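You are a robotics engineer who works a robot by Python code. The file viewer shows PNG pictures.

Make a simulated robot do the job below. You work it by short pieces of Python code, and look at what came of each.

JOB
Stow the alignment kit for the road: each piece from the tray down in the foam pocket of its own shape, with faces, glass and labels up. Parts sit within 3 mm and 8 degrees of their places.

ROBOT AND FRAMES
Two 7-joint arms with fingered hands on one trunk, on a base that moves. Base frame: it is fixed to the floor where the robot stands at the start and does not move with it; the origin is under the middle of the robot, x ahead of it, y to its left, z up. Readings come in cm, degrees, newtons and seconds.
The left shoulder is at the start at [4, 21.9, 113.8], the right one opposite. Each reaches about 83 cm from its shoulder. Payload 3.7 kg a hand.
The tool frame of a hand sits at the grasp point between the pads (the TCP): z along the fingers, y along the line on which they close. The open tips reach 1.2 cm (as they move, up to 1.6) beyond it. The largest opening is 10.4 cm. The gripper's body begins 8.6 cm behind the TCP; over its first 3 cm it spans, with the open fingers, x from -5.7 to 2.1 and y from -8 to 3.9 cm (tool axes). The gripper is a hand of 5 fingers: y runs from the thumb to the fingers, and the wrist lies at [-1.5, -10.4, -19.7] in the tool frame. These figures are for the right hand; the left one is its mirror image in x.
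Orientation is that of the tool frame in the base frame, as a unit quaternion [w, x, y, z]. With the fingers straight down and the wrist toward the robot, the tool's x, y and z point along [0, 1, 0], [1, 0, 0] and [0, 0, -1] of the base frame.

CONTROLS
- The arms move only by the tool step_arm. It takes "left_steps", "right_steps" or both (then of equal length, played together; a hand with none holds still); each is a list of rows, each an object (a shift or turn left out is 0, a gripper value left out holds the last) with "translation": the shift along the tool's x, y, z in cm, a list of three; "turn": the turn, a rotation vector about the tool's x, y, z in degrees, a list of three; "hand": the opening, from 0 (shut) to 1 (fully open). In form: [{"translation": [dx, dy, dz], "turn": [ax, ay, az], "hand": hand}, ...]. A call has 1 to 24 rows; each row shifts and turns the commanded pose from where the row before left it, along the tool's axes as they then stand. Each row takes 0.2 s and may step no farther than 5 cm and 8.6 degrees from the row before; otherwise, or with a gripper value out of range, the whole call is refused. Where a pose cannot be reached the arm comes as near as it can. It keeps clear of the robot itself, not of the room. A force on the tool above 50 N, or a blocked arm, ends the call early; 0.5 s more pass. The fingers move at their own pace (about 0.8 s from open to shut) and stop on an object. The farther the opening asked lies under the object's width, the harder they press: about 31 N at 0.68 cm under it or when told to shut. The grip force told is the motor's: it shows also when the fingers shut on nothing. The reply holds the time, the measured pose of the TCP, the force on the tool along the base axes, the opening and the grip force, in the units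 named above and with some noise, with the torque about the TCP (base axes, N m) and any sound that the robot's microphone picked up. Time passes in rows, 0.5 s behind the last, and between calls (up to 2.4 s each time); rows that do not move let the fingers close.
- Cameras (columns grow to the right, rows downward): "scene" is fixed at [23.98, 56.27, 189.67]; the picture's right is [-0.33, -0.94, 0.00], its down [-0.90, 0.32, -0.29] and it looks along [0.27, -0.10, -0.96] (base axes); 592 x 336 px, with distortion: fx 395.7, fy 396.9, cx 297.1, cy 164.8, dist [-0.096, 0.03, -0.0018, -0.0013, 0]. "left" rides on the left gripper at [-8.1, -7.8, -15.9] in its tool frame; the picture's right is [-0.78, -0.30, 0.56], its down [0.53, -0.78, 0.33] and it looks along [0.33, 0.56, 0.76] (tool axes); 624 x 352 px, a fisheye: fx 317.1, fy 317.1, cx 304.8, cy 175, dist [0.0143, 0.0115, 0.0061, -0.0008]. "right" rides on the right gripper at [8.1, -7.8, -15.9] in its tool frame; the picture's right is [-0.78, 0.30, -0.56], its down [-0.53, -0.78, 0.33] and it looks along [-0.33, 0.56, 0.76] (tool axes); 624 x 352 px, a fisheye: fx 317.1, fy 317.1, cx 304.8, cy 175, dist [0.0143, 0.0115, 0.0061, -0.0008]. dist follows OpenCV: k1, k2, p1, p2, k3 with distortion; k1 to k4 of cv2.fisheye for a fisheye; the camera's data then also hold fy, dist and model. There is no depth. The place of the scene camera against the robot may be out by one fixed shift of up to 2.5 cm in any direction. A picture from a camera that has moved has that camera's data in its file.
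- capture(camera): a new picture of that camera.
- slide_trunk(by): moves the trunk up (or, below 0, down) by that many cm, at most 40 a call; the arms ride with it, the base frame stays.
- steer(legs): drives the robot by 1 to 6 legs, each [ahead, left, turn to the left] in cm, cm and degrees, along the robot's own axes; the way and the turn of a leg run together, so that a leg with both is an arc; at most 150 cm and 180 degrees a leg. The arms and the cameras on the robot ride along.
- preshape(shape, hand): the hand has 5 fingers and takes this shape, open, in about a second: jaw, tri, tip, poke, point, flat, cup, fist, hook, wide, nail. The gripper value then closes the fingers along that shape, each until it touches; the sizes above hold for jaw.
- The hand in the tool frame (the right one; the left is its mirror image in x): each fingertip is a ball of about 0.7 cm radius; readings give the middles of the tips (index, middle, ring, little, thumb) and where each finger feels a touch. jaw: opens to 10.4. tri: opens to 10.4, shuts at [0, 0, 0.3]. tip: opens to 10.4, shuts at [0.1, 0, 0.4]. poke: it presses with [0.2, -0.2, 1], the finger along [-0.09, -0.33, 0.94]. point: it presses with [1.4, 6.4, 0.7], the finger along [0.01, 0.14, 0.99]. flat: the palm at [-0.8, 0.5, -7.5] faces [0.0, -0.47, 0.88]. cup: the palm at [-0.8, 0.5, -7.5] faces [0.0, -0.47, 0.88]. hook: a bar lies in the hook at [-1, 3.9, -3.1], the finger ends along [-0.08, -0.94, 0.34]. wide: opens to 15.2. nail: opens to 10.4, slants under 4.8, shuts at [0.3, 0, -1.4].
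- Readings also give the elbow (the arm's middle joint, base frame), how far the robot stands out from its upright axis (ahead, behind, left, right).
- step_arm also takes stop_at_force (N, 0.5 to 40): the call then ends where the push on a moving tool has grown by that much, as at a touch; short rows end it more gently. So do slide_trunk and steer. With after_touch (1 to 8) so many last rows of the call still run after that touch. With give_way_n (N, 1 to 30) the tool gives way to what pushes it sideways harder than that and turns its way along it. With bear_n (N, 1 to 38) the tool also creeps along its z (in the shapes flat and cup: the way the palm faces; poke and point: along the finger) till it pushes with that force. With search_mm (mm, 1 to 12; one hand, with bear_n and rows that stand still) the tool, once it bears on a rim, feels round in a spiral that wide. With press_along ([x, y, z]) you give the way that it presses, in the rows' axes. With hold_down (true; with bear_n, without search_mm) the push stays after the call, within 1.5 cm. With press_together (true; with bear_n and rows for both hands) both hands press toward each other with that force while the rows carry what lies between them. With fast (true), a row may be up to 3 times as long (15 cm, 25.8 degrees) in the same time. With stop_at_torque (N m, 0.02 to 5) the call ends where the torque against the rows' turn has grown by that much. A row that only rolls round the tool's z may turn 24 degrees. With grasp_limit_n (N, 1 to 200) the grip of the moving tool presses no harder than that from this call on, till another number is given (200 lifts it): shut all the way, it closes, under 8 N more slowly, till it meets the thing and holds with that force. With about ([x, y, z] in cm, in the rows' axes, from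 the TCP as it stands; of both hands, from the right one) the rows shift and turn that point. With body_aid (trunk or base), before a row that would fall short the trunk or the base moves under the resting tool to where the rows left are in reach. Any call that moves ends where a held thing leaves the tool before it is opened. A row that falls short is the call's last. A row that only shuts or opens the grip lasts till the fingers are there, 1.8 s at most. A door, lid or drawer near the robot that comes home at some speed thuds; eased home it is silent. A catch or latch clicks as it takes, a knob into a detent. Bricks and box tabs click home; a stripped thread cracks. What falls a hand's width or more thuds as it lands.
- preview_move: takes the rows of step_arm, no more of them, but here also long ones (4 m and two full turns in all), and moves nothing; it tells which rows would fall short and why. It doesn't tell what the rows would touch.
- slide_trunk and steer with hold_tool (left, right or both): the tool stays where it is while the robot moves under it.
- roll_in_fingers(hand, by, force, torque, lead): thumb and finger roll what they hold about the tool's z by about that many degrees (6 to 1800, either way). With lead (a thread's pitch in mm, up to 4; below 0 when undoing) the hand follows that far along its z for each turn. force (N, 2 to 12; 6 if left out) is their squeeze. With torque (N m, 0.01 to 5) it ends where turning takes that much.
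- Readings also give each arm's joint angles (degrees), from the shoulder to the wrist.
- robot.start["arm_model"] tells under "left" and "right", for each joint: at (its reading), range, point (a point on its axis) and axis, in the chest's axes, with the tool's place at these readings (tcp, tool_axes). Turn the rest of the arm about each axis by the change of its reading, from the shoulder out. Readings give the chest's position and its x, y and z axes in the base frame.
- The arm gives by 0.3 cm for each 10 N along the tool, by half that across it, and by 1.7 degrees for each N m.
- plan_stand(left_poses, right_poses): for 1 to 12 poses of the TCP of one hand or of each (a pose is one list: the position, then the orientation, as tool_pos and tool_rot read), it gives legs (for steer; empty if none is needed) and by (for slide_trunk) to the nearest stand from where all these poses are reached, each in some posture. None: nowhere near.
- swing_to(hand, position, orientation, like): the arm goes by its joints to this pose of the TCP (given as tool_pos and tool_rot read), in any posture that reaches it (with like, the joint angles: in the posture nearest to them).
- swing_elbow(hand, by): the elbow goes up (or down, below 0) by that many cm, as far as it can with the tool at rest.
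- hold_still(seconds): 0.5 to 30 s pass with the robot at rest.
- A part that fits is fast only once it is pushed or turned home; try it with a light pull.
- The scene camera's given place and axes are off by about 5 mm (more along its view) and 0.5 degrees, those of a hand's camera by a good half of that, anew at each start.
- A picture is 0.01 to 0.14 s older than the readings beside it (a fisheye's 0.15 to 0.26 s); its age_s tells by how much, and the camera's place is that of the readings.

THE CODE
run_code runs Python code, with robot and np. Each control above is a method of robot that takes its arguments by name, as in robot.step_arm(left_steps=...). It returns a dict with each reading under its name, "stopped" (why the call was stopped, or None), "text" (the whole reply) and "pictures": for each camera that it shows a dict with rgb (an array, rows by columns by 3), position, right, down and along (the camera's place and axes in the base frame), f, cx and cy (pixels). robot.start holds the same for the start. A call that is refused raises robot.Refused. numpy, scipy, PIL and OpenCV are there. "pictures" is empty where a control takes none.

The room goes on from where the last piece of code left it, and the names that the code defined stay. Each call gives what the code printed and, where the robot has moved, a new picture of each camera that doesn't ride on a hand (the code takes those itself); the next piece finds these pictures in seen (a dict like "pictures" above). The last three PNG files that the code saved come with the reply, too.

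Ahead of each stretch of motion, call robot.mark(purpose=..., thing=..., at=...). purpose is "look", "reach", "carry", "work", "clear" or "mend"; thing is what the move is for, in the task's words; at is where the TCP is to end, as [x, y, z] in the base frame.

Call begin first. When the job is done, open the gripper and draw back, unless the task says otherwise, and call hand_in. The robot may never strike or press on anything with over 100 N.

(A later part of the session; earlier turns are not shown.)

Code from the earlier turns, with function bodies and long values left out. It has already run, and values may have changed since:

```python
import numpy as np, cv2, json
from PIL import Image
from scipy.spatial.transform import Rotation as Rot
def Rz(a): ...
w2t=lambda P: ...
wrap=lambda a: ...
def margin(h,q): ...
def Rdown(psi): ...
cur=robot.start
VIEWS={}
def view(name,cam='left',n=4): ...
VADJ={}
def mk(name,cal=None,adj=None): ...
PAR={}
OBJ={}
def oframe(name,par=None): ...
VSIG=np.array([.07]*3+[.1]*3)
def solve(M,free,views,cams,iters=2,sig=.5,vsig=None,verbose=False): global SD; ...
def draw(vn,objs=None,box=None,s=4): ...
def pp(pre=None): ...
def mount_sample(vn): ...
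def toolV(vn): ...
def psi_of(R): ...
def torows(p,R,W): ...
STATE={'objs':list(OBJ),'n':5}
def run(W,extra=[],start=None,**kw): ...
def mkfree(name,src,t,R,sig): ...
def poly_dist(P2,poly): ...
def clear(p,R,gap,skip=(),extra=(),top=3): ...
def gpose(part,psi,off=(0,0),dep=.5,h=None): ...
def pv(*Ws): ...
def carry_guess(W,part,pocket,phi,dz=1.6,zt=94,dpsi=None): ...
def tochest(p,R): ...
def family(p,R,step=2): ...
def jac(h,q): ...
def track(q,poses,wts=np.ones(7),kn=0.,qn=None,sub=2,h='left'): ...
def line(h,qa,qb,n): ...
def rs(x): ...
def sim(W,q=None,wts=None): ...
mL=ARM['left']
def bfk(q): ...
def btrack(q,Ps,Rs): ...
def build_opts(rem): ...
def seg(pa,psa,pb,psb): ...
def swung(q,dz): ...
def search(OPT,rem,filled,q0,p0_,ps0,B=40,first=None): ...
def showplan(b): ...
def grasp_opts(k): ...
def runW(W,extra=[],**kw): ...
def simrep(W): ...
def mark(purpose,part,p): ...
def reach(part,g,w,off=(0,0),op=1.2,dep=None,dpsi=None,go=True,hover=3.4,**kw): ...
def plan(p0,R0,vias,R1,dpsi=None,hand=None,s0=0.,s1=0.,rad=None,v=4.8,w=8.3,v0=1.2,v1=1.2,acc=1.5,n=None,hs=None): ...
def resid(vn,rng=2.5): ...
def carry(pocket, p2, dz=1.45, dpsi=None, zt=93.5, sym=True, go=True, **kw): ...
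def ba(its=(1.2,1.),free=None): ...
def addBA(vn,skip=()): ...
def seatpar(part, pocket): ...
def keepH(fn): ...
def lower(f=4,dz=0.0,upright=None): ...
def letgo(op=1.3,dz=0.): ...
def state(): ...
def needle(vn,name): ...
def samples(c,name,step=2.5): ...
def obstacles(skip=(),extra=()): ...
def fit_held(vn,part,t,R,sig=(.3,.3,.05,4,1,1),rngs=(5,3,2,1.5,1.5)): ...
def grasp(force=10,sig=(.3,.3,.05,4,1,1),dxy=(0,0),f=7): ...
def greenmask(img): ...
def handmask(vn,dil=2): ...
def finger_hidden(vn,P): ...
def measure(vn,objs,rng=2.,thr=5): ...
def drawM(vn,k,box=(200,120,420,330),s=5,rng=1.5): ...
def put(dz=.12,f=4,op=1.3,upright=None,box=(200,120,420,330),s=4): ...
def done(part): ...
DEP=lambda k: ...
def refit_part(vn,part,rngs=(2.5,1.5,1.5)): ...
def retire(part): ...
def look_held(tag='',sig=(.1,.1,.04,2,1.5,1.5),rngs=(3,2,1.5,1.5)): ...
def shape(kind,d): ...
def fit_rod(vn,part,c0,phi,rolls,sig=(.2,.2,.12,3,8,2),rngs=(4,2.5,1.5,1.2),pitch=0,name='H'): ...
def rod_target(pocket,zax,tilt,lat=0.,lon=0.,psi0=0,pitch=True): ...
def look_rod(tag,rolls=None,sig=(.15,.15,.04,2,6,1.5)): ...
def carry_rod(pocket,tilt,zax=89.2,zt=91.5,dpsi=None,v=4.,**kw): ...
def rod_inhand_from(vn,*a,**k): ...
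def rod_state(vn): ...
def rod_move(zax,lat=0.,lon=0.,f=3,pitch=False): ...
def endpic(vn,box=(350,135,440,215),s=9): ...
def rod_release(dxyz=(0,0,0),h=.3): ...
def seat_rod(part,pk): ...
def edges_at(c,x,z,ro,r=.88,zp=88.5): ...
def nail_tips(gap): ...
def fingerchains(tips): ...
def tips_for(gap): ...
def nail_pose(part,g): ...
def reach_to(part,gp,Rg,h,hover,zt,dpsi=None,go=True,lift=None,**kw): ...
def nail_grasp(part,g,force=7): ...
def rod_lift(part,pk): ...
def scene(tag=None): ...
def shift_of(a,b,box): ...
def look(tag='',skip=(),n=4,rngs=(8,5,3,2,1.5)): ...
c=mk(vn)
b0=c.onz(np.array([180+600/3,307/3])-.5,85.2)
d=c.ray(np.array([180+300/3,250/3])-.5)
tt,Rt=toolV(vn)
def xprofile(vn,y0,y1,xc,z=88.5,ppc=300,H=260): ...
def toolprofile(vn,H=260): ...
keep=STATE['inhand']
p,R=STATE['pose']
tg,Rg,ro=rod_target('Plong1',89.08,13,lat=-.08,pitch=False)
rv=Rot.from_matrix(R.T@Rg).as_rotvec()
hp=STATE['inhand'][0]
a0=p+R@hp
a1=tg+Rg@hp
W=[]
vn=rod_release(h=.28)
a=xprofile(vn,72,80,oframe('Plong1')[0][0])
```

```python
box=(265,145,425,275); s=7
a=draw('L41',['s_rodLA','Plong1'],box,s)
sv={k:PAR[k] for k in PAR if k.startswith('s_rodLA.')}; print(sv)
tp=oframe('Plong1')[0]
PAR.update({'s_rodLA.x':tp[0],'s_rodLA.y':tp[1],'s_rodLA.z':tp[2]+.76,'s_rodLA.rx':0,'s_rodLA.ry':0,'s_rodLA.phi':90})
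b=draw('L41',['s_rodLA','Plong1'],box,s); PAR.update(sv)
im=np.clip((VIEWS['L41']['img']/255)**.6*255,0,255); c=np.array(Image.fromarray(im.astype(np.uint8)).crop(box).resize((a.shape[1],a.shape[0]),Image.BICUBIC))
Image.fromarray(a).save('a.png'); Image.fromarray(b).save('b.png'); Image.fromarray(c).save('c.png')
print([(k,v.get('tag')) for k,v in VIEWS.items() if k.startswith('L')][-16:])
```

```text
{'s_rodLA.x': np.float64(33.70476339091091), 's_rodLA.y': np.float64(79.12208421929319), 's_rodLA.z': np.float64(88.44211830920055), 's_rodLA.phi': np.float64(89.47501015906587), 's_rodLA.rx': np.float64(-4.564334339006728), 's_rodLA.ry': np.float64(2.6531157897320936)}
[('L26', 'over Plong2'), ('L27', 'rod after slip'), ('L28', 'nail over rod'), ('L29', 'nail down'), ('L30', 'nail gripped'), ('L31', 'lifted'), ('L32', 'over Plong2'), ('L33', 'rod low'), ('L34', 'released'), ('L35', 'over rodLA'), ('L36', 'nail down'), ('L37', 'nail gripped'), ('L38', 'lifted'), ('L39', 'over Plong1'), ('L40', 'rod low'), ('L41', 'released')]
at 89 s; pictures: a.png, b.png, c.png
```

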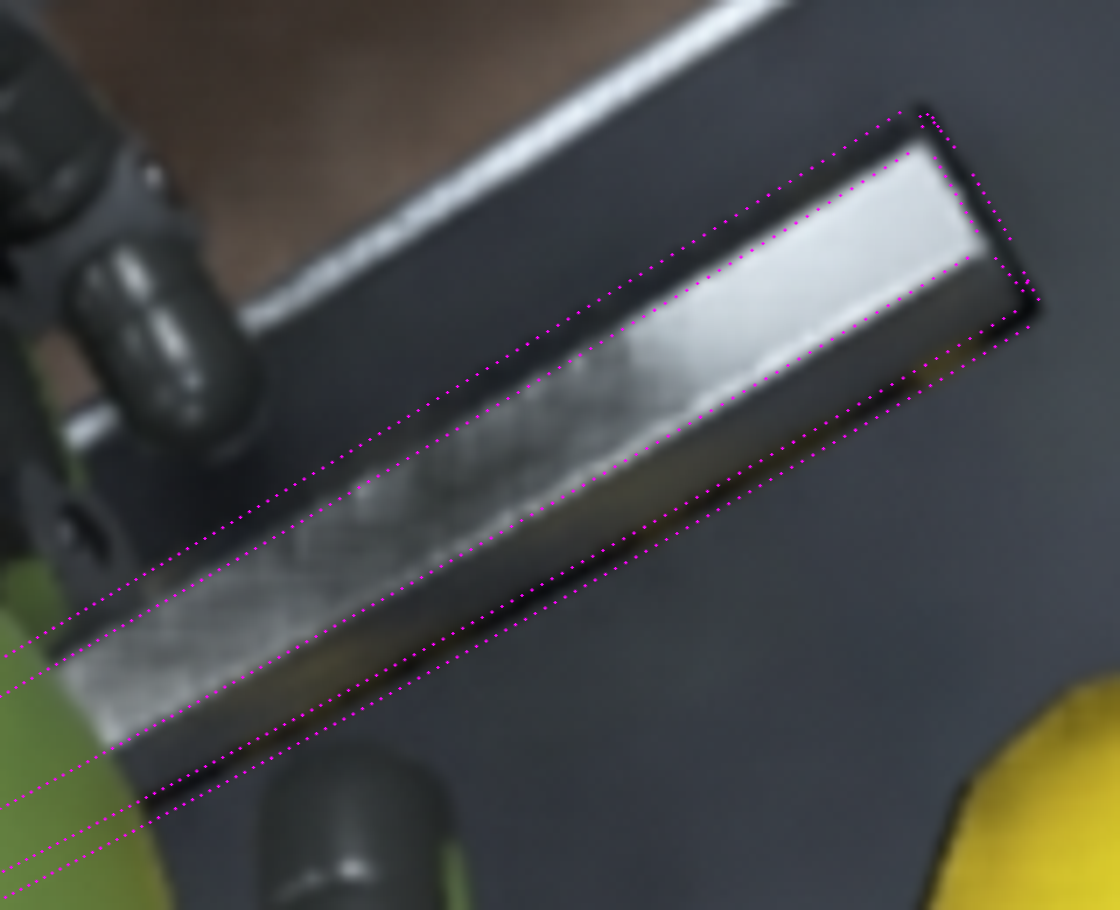

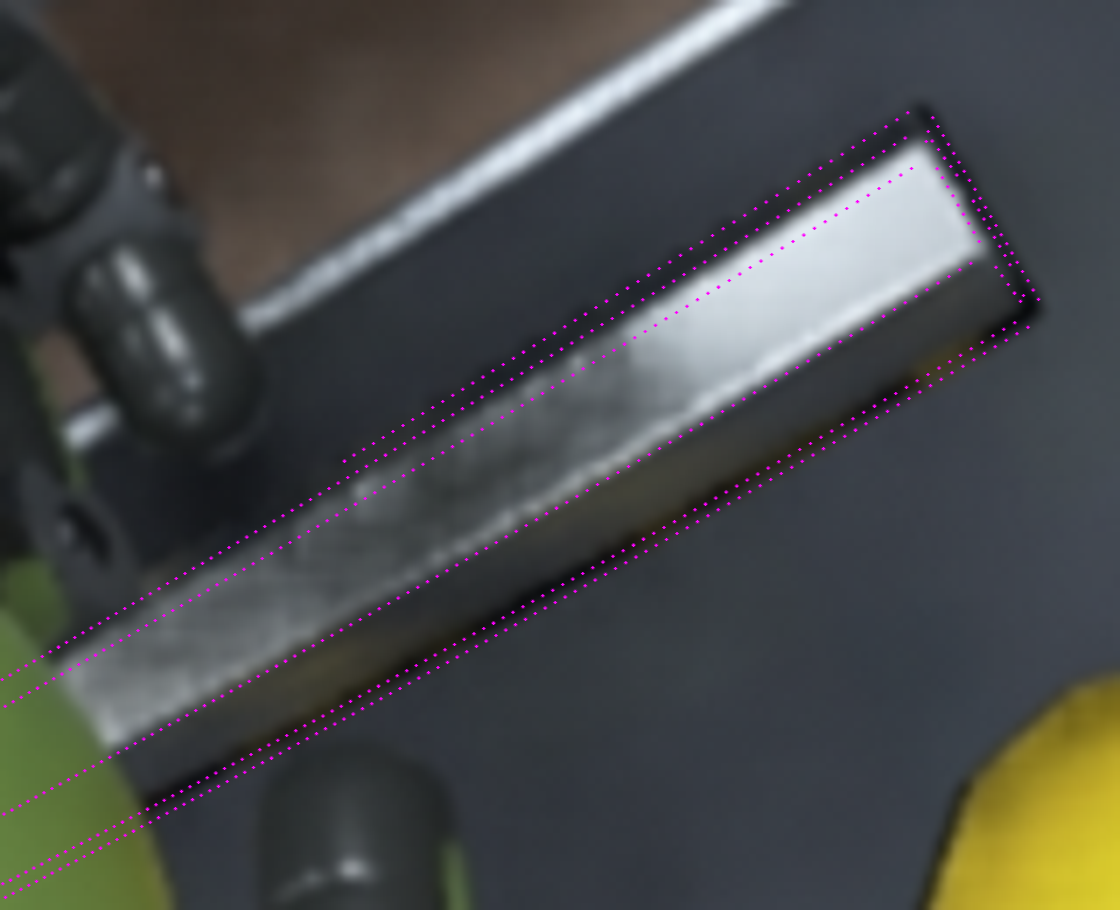

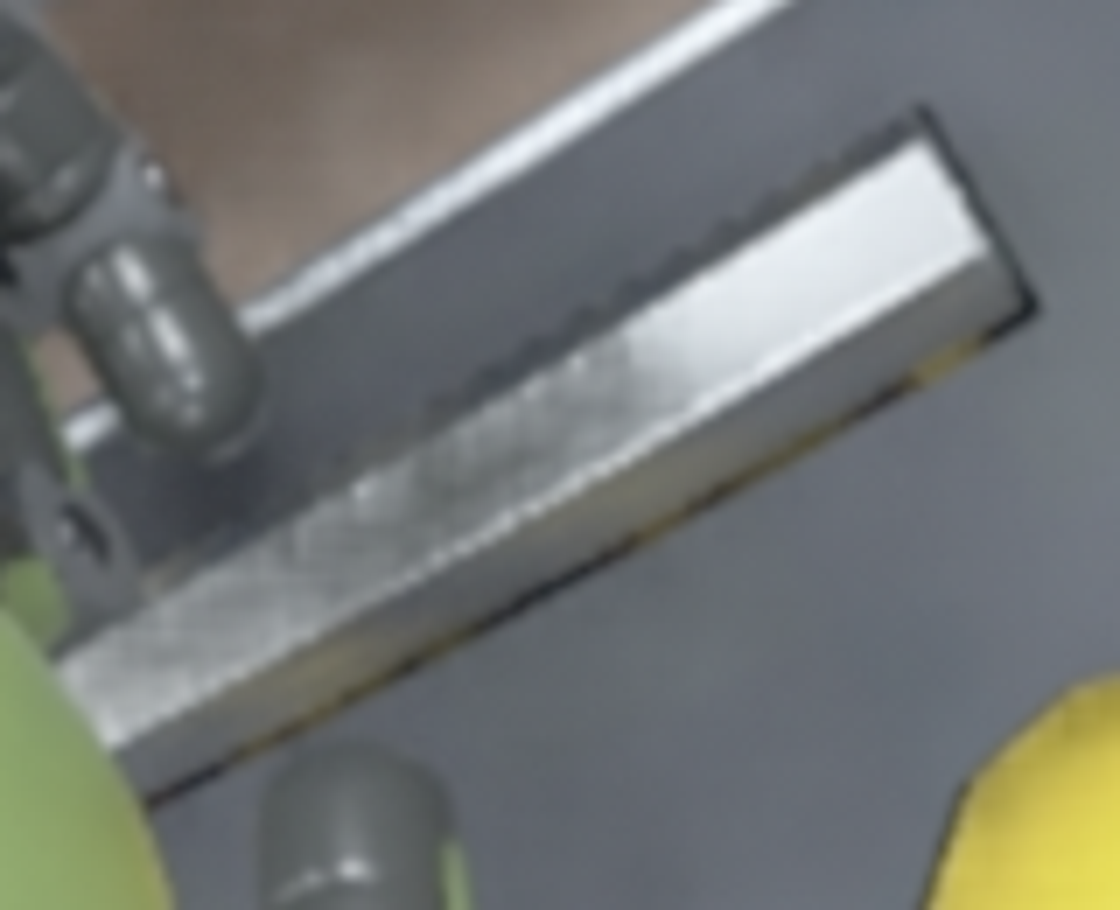

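```python
def seated_draw(vn,part,pk,box,s):
    nm='tmp'; tp=oframe(pk)[0]; mkfree(nm,part,tp+[0,0,.76],Rz(np.radians(90)),(.1,)*6); OBJ[nm]['kind']='rodc'
    return draw(vn,[nm,pk],box,s)
def raw(vn,box,s,g=.6):
    im=np.clip((np.maximum(VIEWS[vn]['img'],0)/255)**g*255,0,255); return np.array(Image.fromarray(im.astype(np.uint8)).crop(box).resize(((box[2]-box[0])*s,(box[3]-box[1])*s),Image.BICUBIC))
Image.fromarray(seated_draw('L34','rodLB','Plong2',box,7)).save('a.png')
Image.fromarray(raw('L34',box,7)).save('b.png')
Image.fromarray(raw('L40',box,7)).save('c.png')
print(mk('L34').pos-oframe('Plong2')[0],mk('L41').pos-oframe('Plong1')[0], OBJ['rodLA']['m'],{k:PAR[v] for k,v in OBJ['rodLA']['m'].items() if isinstance(v,str)})
```

```text
[-3.97 -7.86 18.21] [-3.88 -7.89 18.32] {'x': 'rodLA.x', 'y': 'rodLA.y', 'phi': 'rodLA.phi', 'z': 'tray.z', 'r': 'rodL.r', 'l': 'rodL.l'} {'x': np.float64(27.589897178786856), 'y': np.float64(14.676884976450497), 'phi': np.float64(-5.0524489756643876), 'z': np.float64(85.50831038275173), 'r': np.float64(0.883480687106012), 'l': np.float64(12.93237829188318)}
at 89 s; pictures: a.png, b.png, c.png
```

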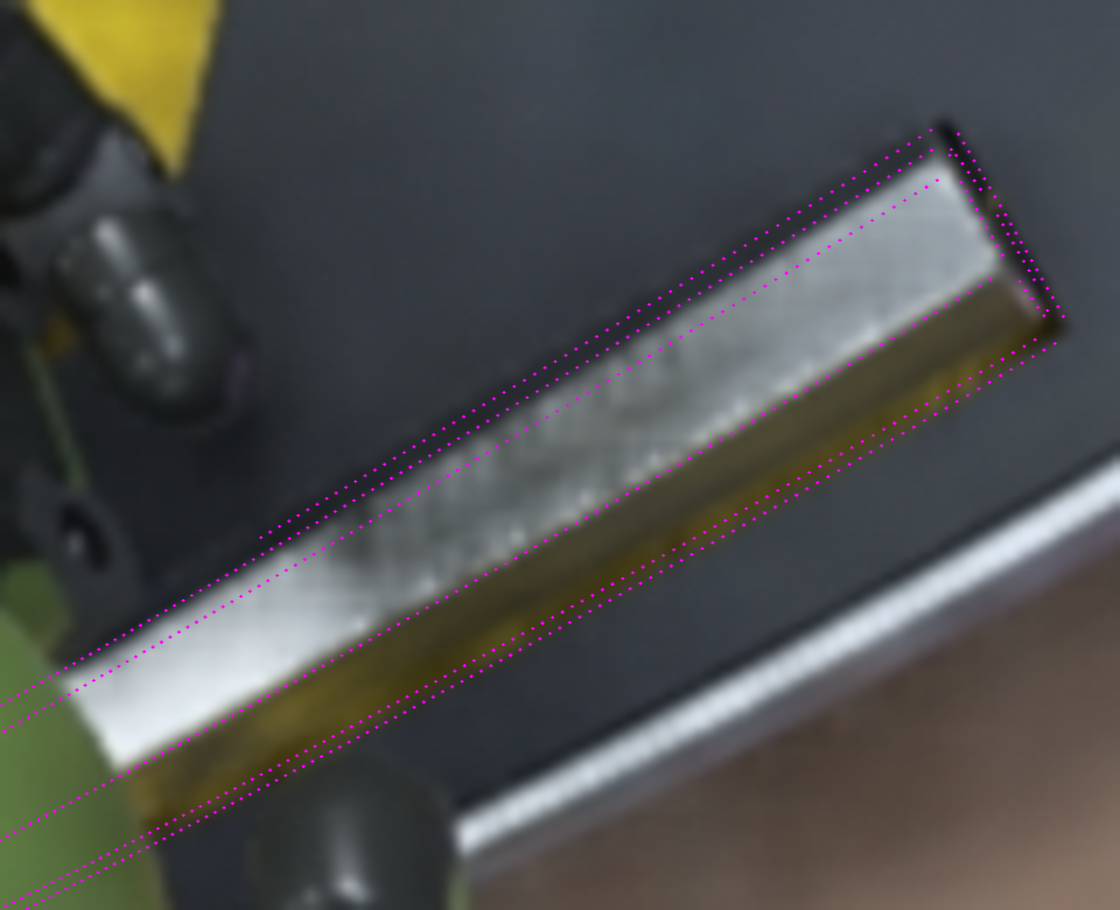

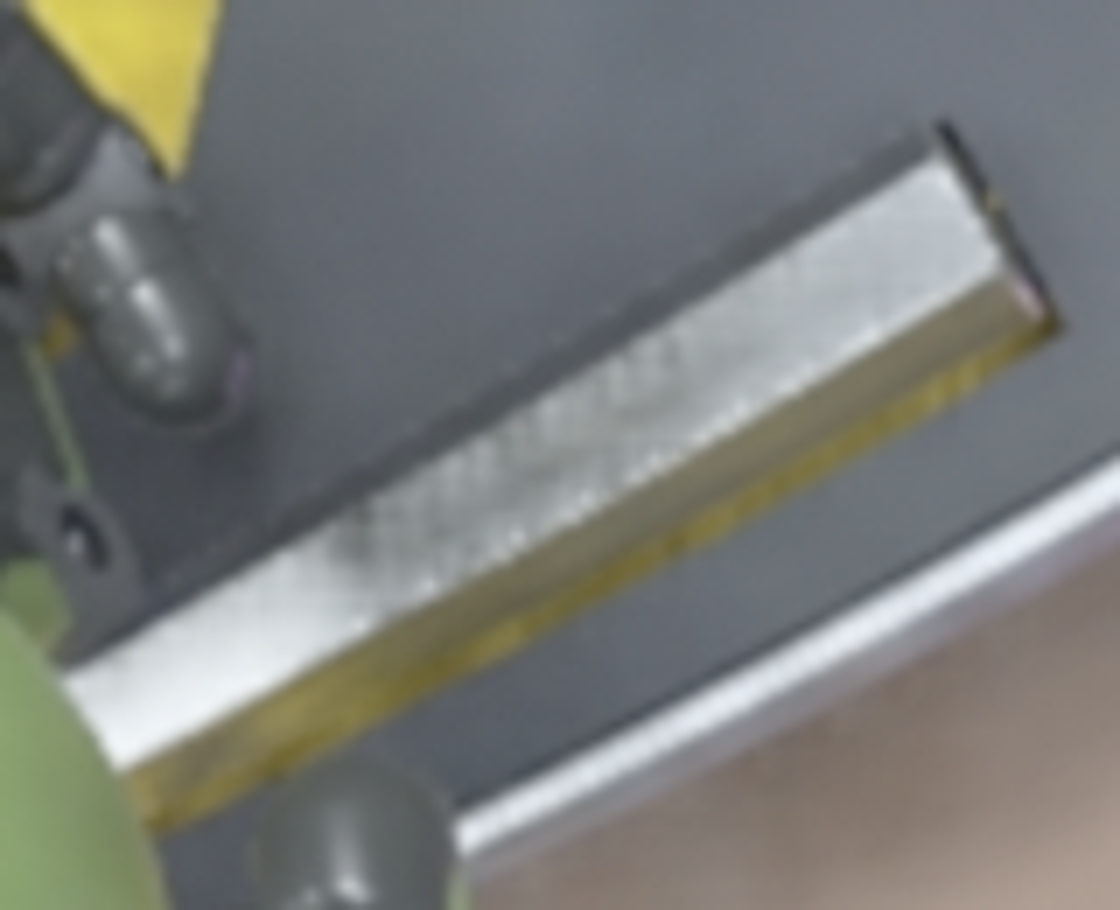

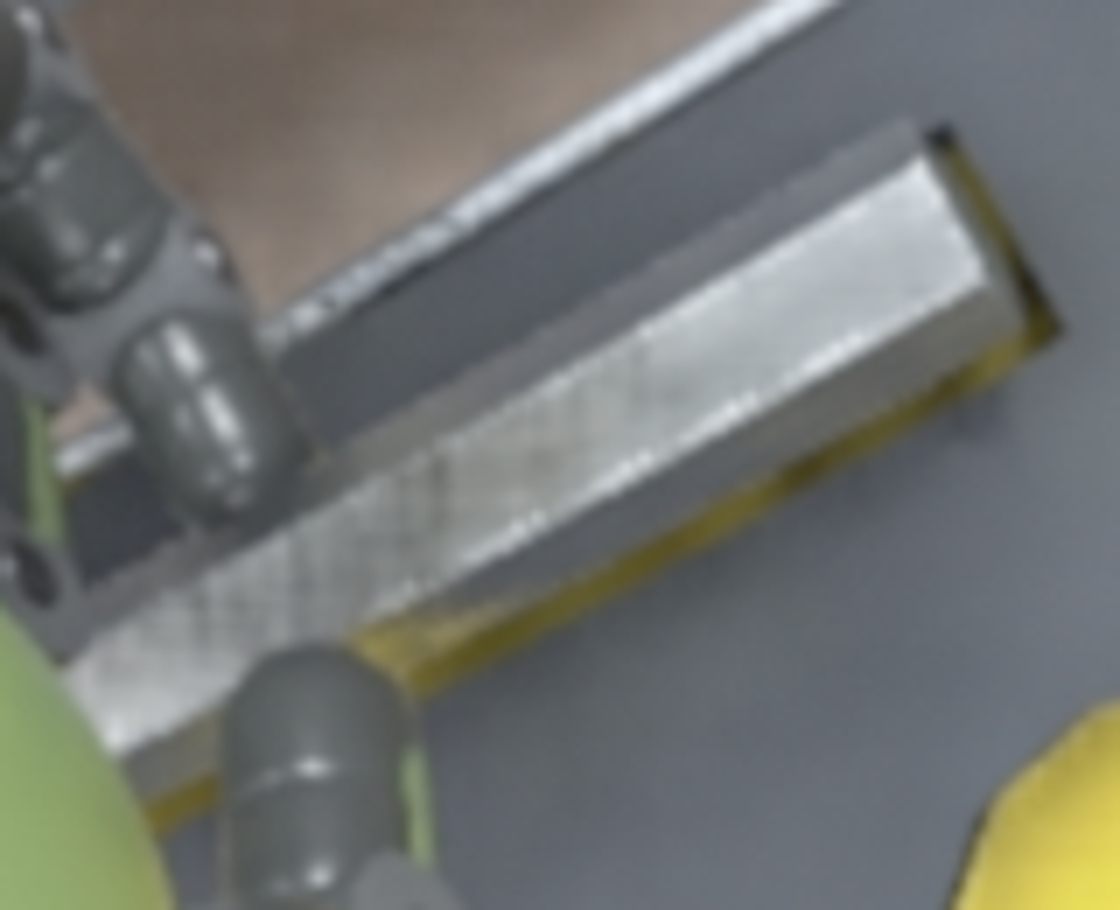

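```python
STATE['objs'].remove('Plong1'); STATE['objs'].append('s_rodLA'); seat_rod('rodLA','Plong1')
print(oframe('rodSA')[2],oframe('rodSB')[2],oframe('Pshort1')[2],oframe('Pshort2')[2],oframe('case')[2])
def end_pose(part,g,xt=0.,yt=0.,hz=1.39):
    t,Rp,d=oframe(part); Rg=Rdown(d['phi']+g); return np.r_[t[:2],PAR['tray.z']+hz]-Rg@[xt,yt,0],Rg
p,R=STATE['pose']
gB,RB=end_pose('rodSB',0); gA,RA=end_pose('rodSA',-180)
def P(pk,psi): return (oframe(pk)[0]+[0,0,1.8],Rdown(psi),None)
for a,b in(('Pshort1','Pshort2'),('Pshort2','Pshort1')):
    W=[(p+[0,0,5],R,None),(gB+[0,0,6],RB,None),(gB,RB,None),(gB+[0,0,6],RB,None),(P(a,-90)[0]+[0,0,5],Rdown(-90),None),P(a,-90),(P(a,-90)[0]+[0,0,5],Rdown(-90),None),(gA+[0,0,6],RA,None),(gA,RA,None),(gA+[0,0,6],RA,None),(P(b,-90)[0]+[0,0,5],Rdown(-90),None),P(b,-90)]
    r=robot.preview_move(left_steps=torows(p,R,W)); print(a,r['text'])
```

```text
{'x': np.float64(5.252345325690749), 'y': np.float64(10.908071435168846), 'phi': np.float64(90.89110146232127), 'z': np.float64(85.50831038275173), 'r': np.float64(0.8952198845221506), 'l': np.float64(8.458474811088644)} {'x': np.float64(10.964384112732729), 'y': np.float64(30.141577269846987), 'phi': np.float64(-11.346523564078764), 'z': np.float64(85.50831038275173), 'r': np.float64(0.8952198845221506), 'l': np.float64(8.458474811088644)} {'x': np.float64(33.67004063610883), 'y': np.float64(53.47273778915428), 'phi': np.float64(89.79931336369143), 'z': np.float64(87.02255900294449), 'l': np.float64(8.62634061852107), 'w': np.float64(2.0236867203896587), 'h': np.float64(0.8313499677191021)} {'x': np.float64(7.903412333946797), 'y': np.float64(78.41906082389188), 'phi': np.float64(89.933101652347), 'z': np.float64(87.02255900294449), 'l': np.float64(8.62634061852107), 'w': np.float64(2.0236867203896587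), 'h': np.float64(0.8313499677191021)} {'x': np.float64(20.939340350820945), 'y': np.float64(67.52887467195251), 'phi': np.float64(-0.05389696631529261), 'z': np.float64(88.00525590832102), 'l': np.float64(30.871167086491447), 'w': np.float64(39.898794639828296)}
Pshort1 left hand would fall short: row 2, 4 (row 2: joint 4 at its end (1 is at the shoulder); short by 1.2 cm and 1.0 degrees; another posture of the arm reaches the last pose; with body_aid the robot looks for a place from which the rows are in reach)
left fingertips at the last pose, as now bent (base frame): [[32.7, 95.5, 90.3], [33.1, 98.2, 93.5], [34.7, 98.9, 94.5], [35.9, 99.1, 95.1], [31.6, 99.7, 90.2]]
Pshort2 left hand would fall short: row 2, 4, 5 (row 2: joint 4 at its end (1 is at the shoulder); short by 1.2 cm and 1.0 degrees; another posture of the arm reaches the last pose; with body_aid the robot looks for a place from which the rows are in reach)
left fingertips at the last pose, as now bent (base frame): [[63.6, 77.3, 90.2], [64.0, 79.9, 93.4], [65.6, 80.6, 94.4], [66.8, 80.9, 95.0], [62.5, 81.4, 90.1]]
at 89 s; pictures: scene
```

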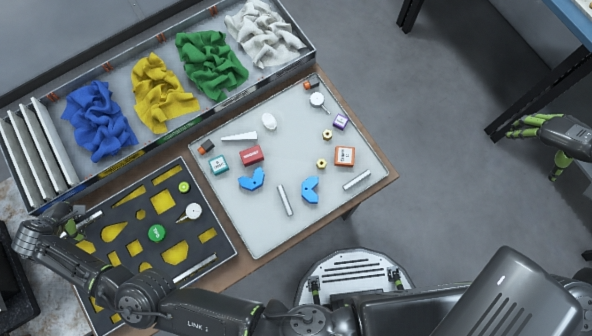

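```python
print({k:round(oframe(k)[0][2]+oframe(k)[2].get('h',1.55),1) for k in STATE['objs'] if not k.startswith('P') and k not in('case','trayrim')})
for dz in(2,3,3.5,4,5):
    W=plan(p,R,[np.r_[p[:2],93],np.r_[gB[:2],gB[2]+dz+.01],gB+[0,0,dz]],RB,s0=2.,s1=1.,rad=[(2.5,4),(4,2.5)],v0=1.)
    r=robot.preview_move(left_steps=torows(p,R,W+[(gB,RB,None)])); print(dz,len(W),r['text'].split('\n')[0]); simrep(W)
print(mL['rng'], cur['left_elbow'] if 'left_elbow' in cur else list(cur.keys()))
```

```text
{'orange': np.float64(87.7), 'teal': np.float64(87.6), 'purple': np.float64(87.7), 'magnet': np.float64(88.4), 'mirror': np.float64(87.3), 'wedge': np.float64(87.2), 'nutA': np.float64(87.6), 'nutB': np.float64(87.6), 'rodSA': np.float64(87.1), 'rodSB': np.float64(87.1), 'brA': np.float64(87.7), 'brB': np.float64(87.7), 'plugA': np.float64(87.6), 'plugB': np.float64(87.6), 'dialA': np.float64(87.5), 's_level': np.float64(88.9), 's_tape': np.float64(89.0), 's_dialB': np.float64(89.0), 's_rodLB': np.float64(88.6), 's_rodLA': np.float64(88.6)}
2 16 every row is in reach
sim: min margin 0 (joint 2) end [-54. 147.   4. 144. 164.  63. -14.]
3 16 every row is in reach
sim: min margin 0 (joint 2) end [-51. 147.   3. 144. 164.  61. -13.]
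3.5 16 every row is in reach
sim: min margin 0 (joint 2) end [-50. 147.   2. 144. 164.  61. -13.]
4 16 every row is in reach
sim: min margin 0 (joint 2) end [-48. 147.   1. 144. 164.  60. -12.]
5 16 every row is in reach
sim: min margin 0 (joint 2) end [-46. 147.   0. 144. 164.  58. -11.]
[[ -66.  170.]
 [ -23.  147.]
 [-147.  147.]
 [   2.  144.]
 [-164.  164.]
 [-115.  115.]
 [-172.  172.]] [31.71, 82.7, 113.52]
at 89 s; pictures: scene
```

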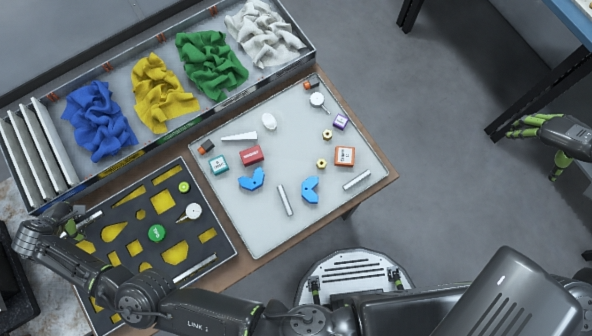

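```python
def chain(poses,q=None,start=None,verbose=True):
    p,R=start or STATE['pose']; q=np.array(cur['left_joint angles']) if q is None else q; allW=[]
    for nm,g,Rg,dpsi in poses:
        W=plan(p,R,[np.r_[p[:2],93],np.r_[g[:2],93],g],Rg,dpsi=dpsi,s0=2.,s1=1.,rad=[(2.5,4),(4,2.5)],v0=1.)
        Q=sim(W,q); m=margin('left',Q); q=Q[-1]; print('%-10s rows %d minmargin %.0f endmargin %.0f'%(nm,len(W),m.min(),m[-1]),np.round(q)); p,R=g,Rg; allW.append(W)
    return allW
def PP(pk,psi,tilt=0): return (pk,oframe(pk)[0]+[0,0,1.8],Rdown(psi)@Rot.from_rotvec([np.radians(tilt),0,0]).as_matrix(),None)
A_=('rodSA',gA,RA,None)
print('end -11'); chain([('rodSB',gB,RB,None),PP('Pshort1',-90),A_,PP('Pshort2',-90)])
print('side -101'); g2,R2=nail_pose('rodSB',-90); chain([('rodSB',g2,R2,None),PP('Pshort1',0,13),A_,PP('Pshort2',-90)])
print('side -101 b'); chain([('rodSB',g2,R2,None),PP('Pshort2',0,13),A_,PP('Pshort1',-90)])
print('SA first, end -191'); g3,R3=end_pose('rodSB',180); chain([A_,PP('Pshort2',-90),('rodSB',g3,R3,None),PP('Pshort1',-90)])
print('SA first, side'); chain([A_,PP('Pshort2',-90),('rodSB',g2,R2,None),PP('Pshort1',0,13)]);
print('SA first, end -11'); chain([A_,PP('Pshort2',-90),('rodSB',gB,RB,None),PP('Pshort1',-90)]);
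```

```text
end -11
rodSB      rows 17 minmargin 0 endmargin 0 [-59. 147.   6. 144. 164.  65. -16.]
Pshort1    rows 14 minmargin 0 endmargin 20 [ 44.  55. -14.  39.  85. -95. -95.]
rodSA      rows 16 minmargin 18 endmargin 26 [ 18.  18. -30. 118.  42. -87. -17.]
Pshort2    rows 19 minmargin 5 endmargin 8 [ -46.   60.   62.   56.   99. -107. -118.]
side -101
rodSB      rows 18 minmargin 17 endmargin 30 [  7.  58. -21. 114.  84. -67. -49.]
Pshort1    rows 17 minmargin 21 endmargin 43 [ 19.  66. -12.  81.  56. -72.  25.]
rodSA      rows 17 minmargin 17 endmargin 26 [ 24.  26. -39. 118.  46. -79. -10.]
Pshort2    rows 19 minmargin 0 endmargin 0 [  46.  104. -105.   56.  164.  -81. -142.]
side -101 b
rodSB      rows 18 minmargin 17 endmargin 30 [  7.  58. -21. 114.  84. -67. -49.]
Pshort2    rows 18 minmargin 0 endmargin 0 [  36.  122. -100.   95.  164.  -17.  -57.]
rodSA      rows 19 minmargin 0 endmargin 0 [-66. 147.  27. 120. 164.  18. -57.]
Pshort1    rows 16 minmargin 0 endmargin 0 [ -66.  118.   29.   44.  164.  -70. -113.]
SA first, end -191
rodSA      rows 21 minmargin 0 endmargin 0 [-66. 147.  25. 120. 160.  19. -49.]
Pshort2    rows 19 minmargin 0 endmargin 0 [  45.  104. -104.   56.  164.  -81. -142.]
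rodSB      rows 18 minmargin 0 endmargin 10 [  57.   48.  -71.   95.  101. -105. -118.]
Pshort1    rows 17 minmargin 8 endmargin 32 [ 60.  65. -64.  39. 121. -83. -98.]
SA first, side
rodSA      rows 21 minmargin 0 endmargin 0 [-66. 147.  25. 120. 160.  19. -49.]
Pshort2    rows 19 minmargin 0 endmargin 0 [  45.  104. -104.   56.  164.  -81. -142.]
rodSB      rows 16 minmargin 0 endmargin 30 [ 38.  73. -63. 114.  95. -47. -49.]
Pshort1    rows 17 minmargin 21 endmargin 57 [ 47.  78. -58.  82.  71. -58.  32.]
SA first, end -11
rodSA      rows 21 minmargin 0 endmargin 0 [-66. 147.  25. 120. 160.  19. -49.]
Pshort2    rows 19 minmargin 0 endmargin 0 [  45.  104. -104.   56.  164.  -81. -142.]
rodSB      rows 15 minmargin 0 endmargin 0 [-60. 147.   9. 144. 164.  67. -21.]
Pshort1    rows 14 minmargin 0 endmargin 19 [ 44.  55. -14.  39.  84. -96. -95.]
at 89 s; pictures: none, as the robot has not moved
```

```python
def pvchain(poses,zt=92.5):
    p,R=STATE['pose']; W=[(np.r_[p[:2],zt],R,None)]; names=['up']
    for nm,g,Rg,dpsi in poses:
        R0=W[-1][1]; p0=W[-1][0]
        if dpsi is not None and abs(dpsi)>150:
            W.append(((p0+np.r_[g[:2],zt])/2,Rz(np.radians(dpsi/2))@R0,None)); names.append('mid '+nm)
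        W+=[(np.r_[g[:2],zt],Rg,None),(g,Rg,None),(np.r_[g[:2],zt],Rg,None)]; names+=['over '+nm,nm,'up '+nm]
    r=robot.preview_move(left_steps=torows(p,R,W[:24])); t=r['text'].split('\n')[0]; print(t[:260])
    import re
    m=re.search(r'short: row ([\d, ]+)',t)
    if m: print('   ',[names[int(i)-1] for i in m.group(1).replace(' ','').split(',') if i])
    return m is None
gD,RD=gpose('dialA',PAR['dialA.phi']+90); D_=('dialA',gD,RD,None); B_=('rodSB',g2,R2,None)
pvchain([B_,PP('Pshort1',0,13),A_,PP('Pshort2',-90),D_])
pvchain([B_,PP('Pshort2',0,13),A_,PP('Pshort1',-90),D_])
print(w2t(np.array(cur['chest_pos'])) if 'chest_pos' in cur else [k for k in cur if 'chest' in k])
print('clear side',clear(g2,R2,1.76+1.3,['rodSB']), 'end A',clear(gA,RA,9.6,['rodSA']))
for pk in('Pshort1','Pshort2'): print(pk,clear(oframe(pk)[0]+[0,0,1.8],Rdown(-90),9.6))
```

```text
every row is in reach
every row is in reach
['chest position', 'chest axes']
clear side [('brA', -0.63), ('brB', 4.02), ('nutB', 7.04)] end A [('rim', 2.11), ('orange', 2.94), ('brA', 4.96)]
Pshort1 [('rim', 2.99), ('bin', 3.23), ('s_level', 4.15)]
Pshort2 [('s_rodLB', 6.52), ('bin', 9), ('rim', 9)]
at 89 s; pictures: scene
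```

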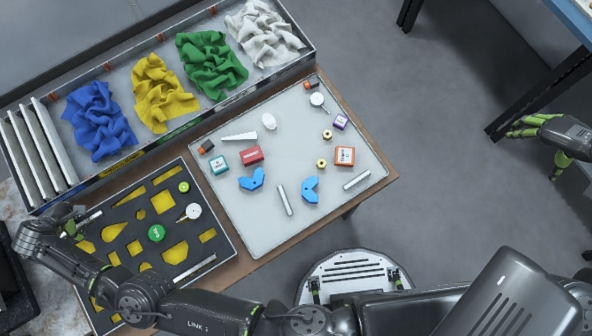

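```python
addBA('L41',skip=('Plong1','s_rodLA'))
p,R=STATE['pose']; hv_=gB+[0,0,3.2]
W=plan(p,R,[np.r_[p[:2],92.8],np.r_[hv_[:2],92.3],hv_],RB,hand=(STATE['hand'],.94),hs=(9,45),s0=2.5,s1=1.,rad=[(2.5,4),(5,2.)],v0=1.)
print(len(W),'clear',clear(gB,RB,9.6,['rodSB']))
if pv(W,[(gB,RB,None)]):
    mark('reach','rodSB',gB); r=runW(W,extra=[{}]); STATE['hand']=.94
    vn=look('over rodSB',skip=['rodSB']); refit_part(vn,'rodSB'); print(r['left_fingertips'],r['chest position'])
    Image.fromarray(draw(vn,VIEWS[vn]['objs'],(0,0,624,352),2)).save('a.png')
```

```text
16 clear [('rim', 2.45), ('brB', 3.1), ('brA', 5.31)]
preview 17 every row is in reach
t 94.1 stopped None tcp [11.22 30.12 90.06] F [0.6, -0.3, 0.7] gap 9.44 grip 0.0 q [9.4, 50.0, -28.9, 142.3, 17.3, -97.9, 64.7]
L42 over rodSB fit 1034 0.29 adj [-0.15 -0.09 -0.06 -0.03 -0.01 -0.06] tcp [11.17 29.99 90.12] psi -11.06 tilt [-0.22 -0.03]
refit rodSB 187 0.39 [-0.03 -0.06 -0.11]
[[0.01, 5.62, 0.29], [0.8, -0.36, -4.69], [2.5, -0.71, -5.45], [3.53, -0.82, -6.2], [-0.03, -5.62, 0.3]] [6.89, 35.87, 120.84]
at 94 s; pictures: scene, a.png
```

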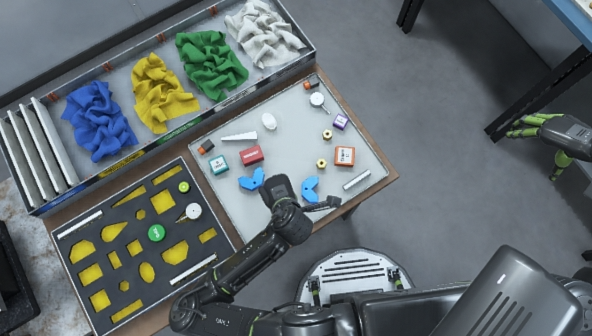

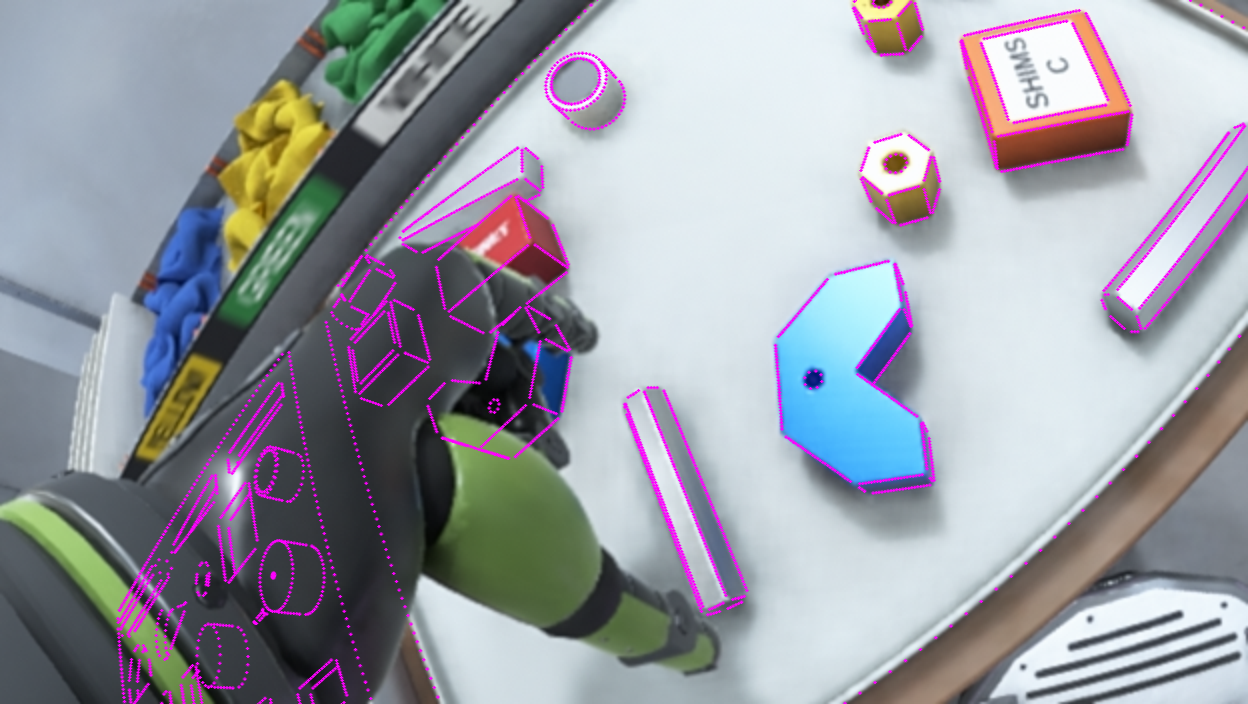

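```python
addBA('L42')
def end_grasp(part,g,force=10,hz=1.36):
    p,R=STATE['pose']; gp,Rg=end_pose(part,g,hz=hz); print('correction',gp-p); dz=p[2]-gp[2]
    W=[(np.r_[gp[:2],gp[2]+z],Rg,None) for z in(dz*.78,dz*.45,dz*.17,.12,0)]
    r=run(W,extra=[{'hand':0.0},{}],stop_at_force=7,grasp_limit_n=force); print('tips',r['left_fingertips'])
    vn=look('gripped '+part,skip=[part]); t,Rp,d=oframe(part); fit_rod(vn,part,t+[0,0,.775],d['phi'],(0,),sig=(.3,.3,.05,3,3,.5))
    if not r['stopped']: STATE['objs'].remove(part)
    return vn
vn=end_grasp('rodSB',0)
Image.fromarray(np.hstack([draw(vn,['H'],(260,130,400,350),4),raw(vn,(260,130,400,350),4,1.5)])).save('a.png'); print(STATE['inhand'])
```

```text
correction [-0.23  0.09 -3.26]
t 97.3 stopped None tcp [11.26 30.11 86.74] F [-0.9, 0.5, 0.1] gap 8.33 grip 10.2 q [4.9, 50.1, -30.9, 139.0, 12.3, -91.4, 65.1]
    left_mean force : [-0.47, 0.29, -0.11]
    left_touch : [[0.02, 4.23, 0.43], None, None, None, [0.01, -4.4, 0.13]]
    right_mean force : [-0.06, 0.19, 0.31]
tips [[-0.02, 4.58, 0.4], [0.83, -0.23, -5.44], [2.55, -0.59, -6.07], [3.63, -0.84, -6.67], [-0.01, -4.88, 0.3]]
L43 gripped rodSB fit 1022 0.37 adj [-0.    0.    0.05  0.03 -0.13  0.1 ] tcp [11.14 30.22 86.77] psi -11.47 tilt [-0.12  0.02]
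  score 67 start 0 [ 11.02  30.08  86.28 -10.32  -2.61   0.02]
  rod axis in tool [-0.16 -0.09  0.49] sd [0.04 0.02 0.04 0.24 0.55 0.43]
(array([-0.16, -0.09,  0.49]), array([[ 0.02,  1.  ,  0.05],
       [ 1.  , -0.02, -0.  ],
       [-0.  ,  0.05, -1.  ]]))
at 97 s; pictures: scene, a.png
```

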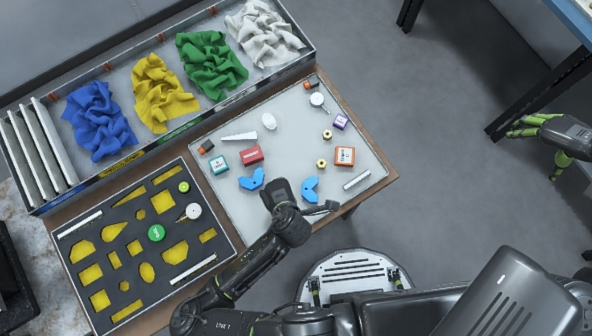

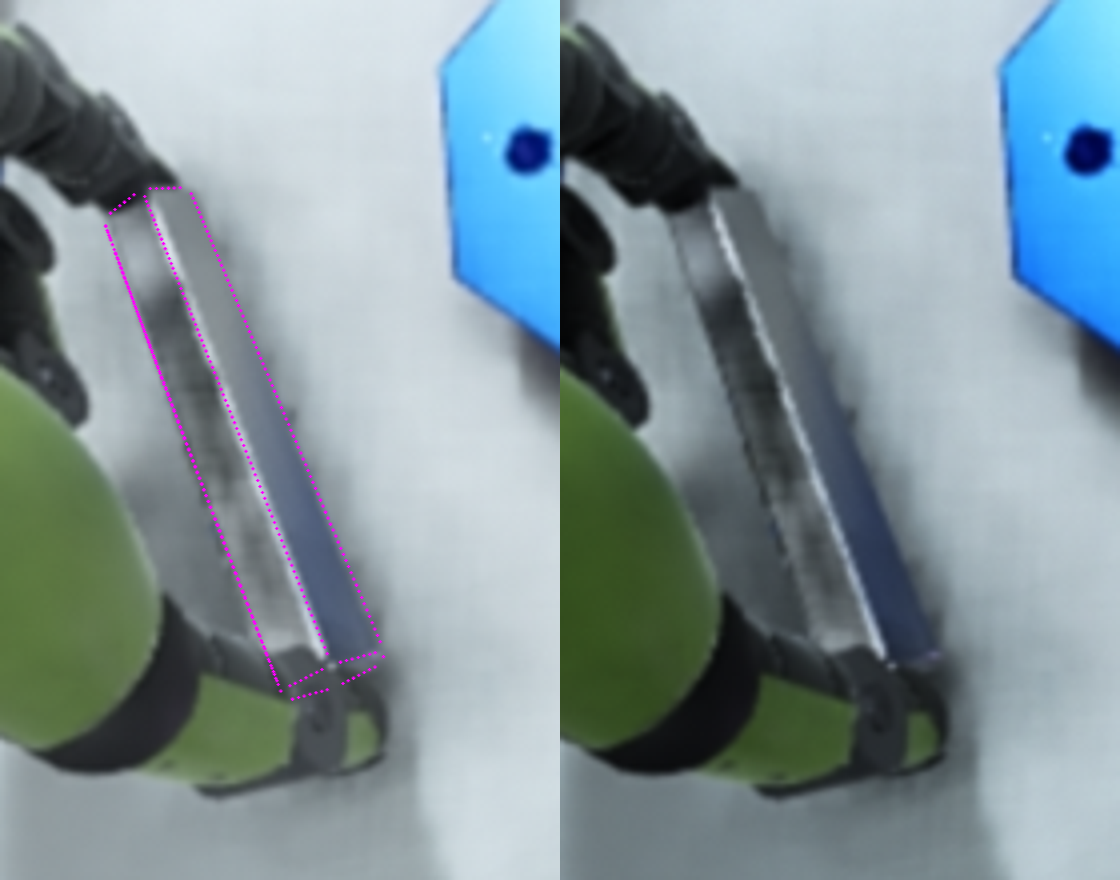

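```python
def carry_end(pocket,psi0,zax=89.1,zt=91.5,dpsi=None,v=4.5,**kw):
    p,R=STATE['pose']; tg,Rg,ro=rod_target(pocket,zax,0,psi0=psi0,pitch=False); STATE['pl']=dict(pocket=pocket,phi=90,tilt=0,psi0=psi0)
    W=plan(p,R,[np.r_[p[:2],zt],np.r_[tg[:2],zt],tg],Rg,dpsi=None if dpsi is None else dpsi+wrap(psi_of(Rg)-psi_of(R)-dpsi),s0=2.,s1=1.,rad=[(2.,4),(4,1.5)],v0=.6,v=v,acc=1.2,**kw)
    print('rows',len(W),'roll',ro,tg); simrep(W)
    if not pv(W): return None
    mark('carry',STATE['part'],tg-[0,0,1.]); r=runW(W,extra=[{},{}]); print(r['left_fingertips'])
    if r['stopped']: return None
    return look_rod('over '+pocket,rolls=(0,-15,15,-30,30),sig=(.15,.15,.06,2,8,1.5))
vn=carry_end('Pshort1',-90)
if vn:
    box=(260,130,400,350); Image.fromarray(np.hstack([draw(vn,['H','Pshort1'],box,4),raw(vn,box,4)])).save('a.png'); print(STATE['inhand'])
```

```text
rows 15 roll -2.6042869369780814 [33.83 53.38 89.59]
sim: min margin 1 (joint 4) end [ 47.  57. -20.  39.  89. -95. -96.]
preview 15 every row is in reach
t 101.8 stopped None tcp [33.92 53.34 89.85] F [-0.1, -0.1, -1.4] gap 8.33 grip 9.8 q [46.1, 57.8, -21.1, 41.0, 90.7, -94.8, -94.1]
    left_mean force : [0.12, -0.03, -1.68]
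    left_touch : [[0.02, 4.23, 0.3], None, None, None, [0.14, -4.29, 0.12]]
    right_mean force : [0.04, -0.05, -0.04]
[[-0.02, 4.58, 0.4], [0.84, -0.17, -5.96], [2.45, -0.52, -6.45], [3.72, -0.59, -7.12], [0.2, -4.77, 0.26]]
L44 over Pshort1 fit 1302 0.28 adj [-0.04 -0.04 -0.2  -0.03 -0.03  0.17] tcp [33.9  53.34 89.66] psi -91.31 tilt [-0.08 -0.01]
  score 73 start -2 [ 33.72  53.55  89.16 -91.27  -4.45   0.3 ]
  score 72 start 12 [ 33.73  53.54  89.16 -91.26  -3.88   0.29]
  score 48 start -32 [ 33.61  53.53  89.14 -90.29 -34.53   0.83]
  rod axis in tool [-0.18 -0.2   0.5 ] sd [0.03 0.03 0.05 0.42 1.1  0.8 ]
  axis off pocket [0.05 0.07 2.15] dphi -1.07 roll -4.4 pitch 0.3
(array([-0.18, -0.2 ,  0.5 ]), array([[ 0.  ,  1.  ,  0.08],
       [ 1.  , -0.  ,  0.01],
       [ 0.01,  0.08, -1.  ]]))
at 102 s; pictures: scene, a.png
```

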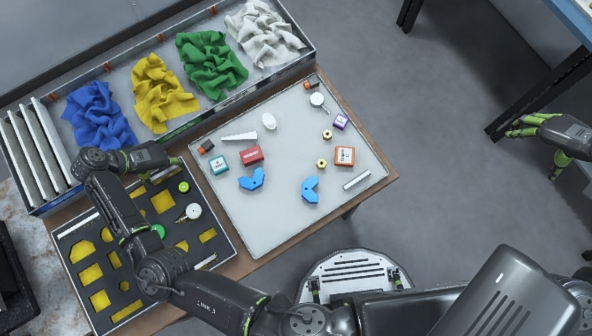

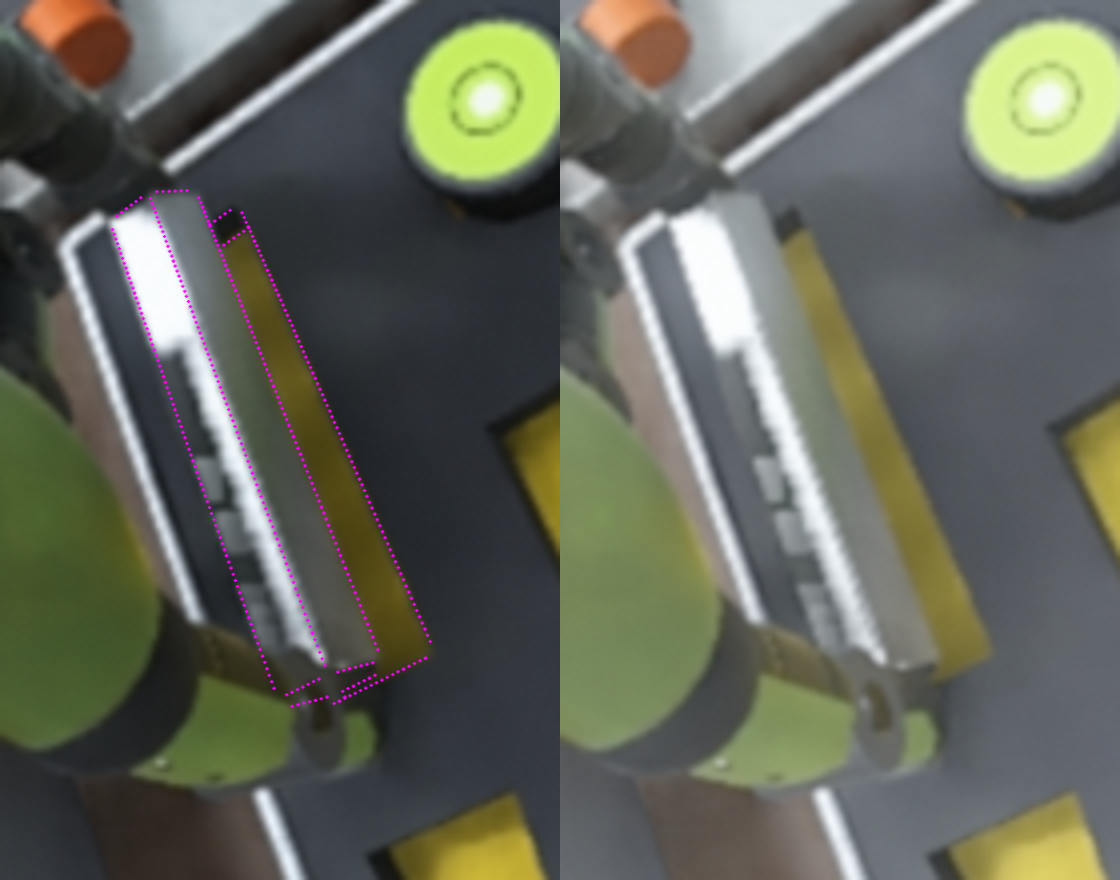

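```python
addBA('L44')
def end_lower(zax=88.47,lat=0.,lon=0.,f=3):
    pl=STATE['pl']; p,R=STATE['pose']; tg,Rg,ro=rod_target(pl['pocket'],zax,0,lat,lon,psi0=pl['psi0'],pitch=False); print('shift',tg-p,'turn',Rot.from_matrix(Rg@R.T).as_rotvec(degrees=True))
    W=[(np.r_[tg[:2],p[2]+(tg[2]-p[2])*u],Rg,None) for u in(.25,.55,.85,1)]
    r=run(W,extra=[{},{}],stop_at_force=f); print(r['left_fingertips']); return look_rod('rod low',rolls=(0,),sig=(.08,.08,.04,1,3,1.))
vn=end_lower()
Image.fromarray(np.hstack([draw(vn,['H','Pshort1'],box,4),raw(vn,box,4)])).save('a.png')
Image.fromarray(np.vstack([np.hstack([draw(vn,['H','Pshort1'],b,12),raw(vn,b,12)]) for b in((280,165,330,200),(320,280,370,315))])).save('b.png')
```

```text
shift [-0.05 -0.07 -0.71] turn [-0.03 -0.04  1.08]
t 102.9 stopped stopped in row 3 (left hand): the force on the tool changed by as much as was asked; the commanded pose now lies on the row's line, as far along as the tool got tcp [33.78 53.1  89.71] F [0.3, 0.4, 1.9] gap 7.03 grip 9.3 q [44.7, 58.2, -20.4, 42.6, 91.3, -93.9, -92.5]
    left_touch : [None, None, None, None, [-0.46, -3.3, 1.24]]
    stopped in row 3 (left hand) : the force on the tool changed by as much as was asked; the commanded pose now lies on the row's line, as far along as the tool got
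[[-0.09, 2.74, 0.26], [0.84, -0.17, -5.96], [2.45, -0.52, -6.45], [3.72, -0.59, -7.12], [-0.05, -3.12, 0.26]]
L45 rod low fit 1238 0.29 adj [-0.06 -0.03  0.01  0.08 -0.08  0.08] tcp [33.75 53.1  89.75] psi -90.29 tilt [-0.07  0.16]
  score 52 start -4 [ 33.73  53.26  89.28 -90.16  -6.24  -0.06]
  rod axis in tool [-0.02 -0.16  0.47] sd [0.02 0.03 0.04 0.39 1.23 0.72]
  axis off pocket [ 0.06 -0.21  2.26] dphi 0.04 roll -6.2 pitch -0.1
at 105 s; pictures: scene, a.png, b.png
```

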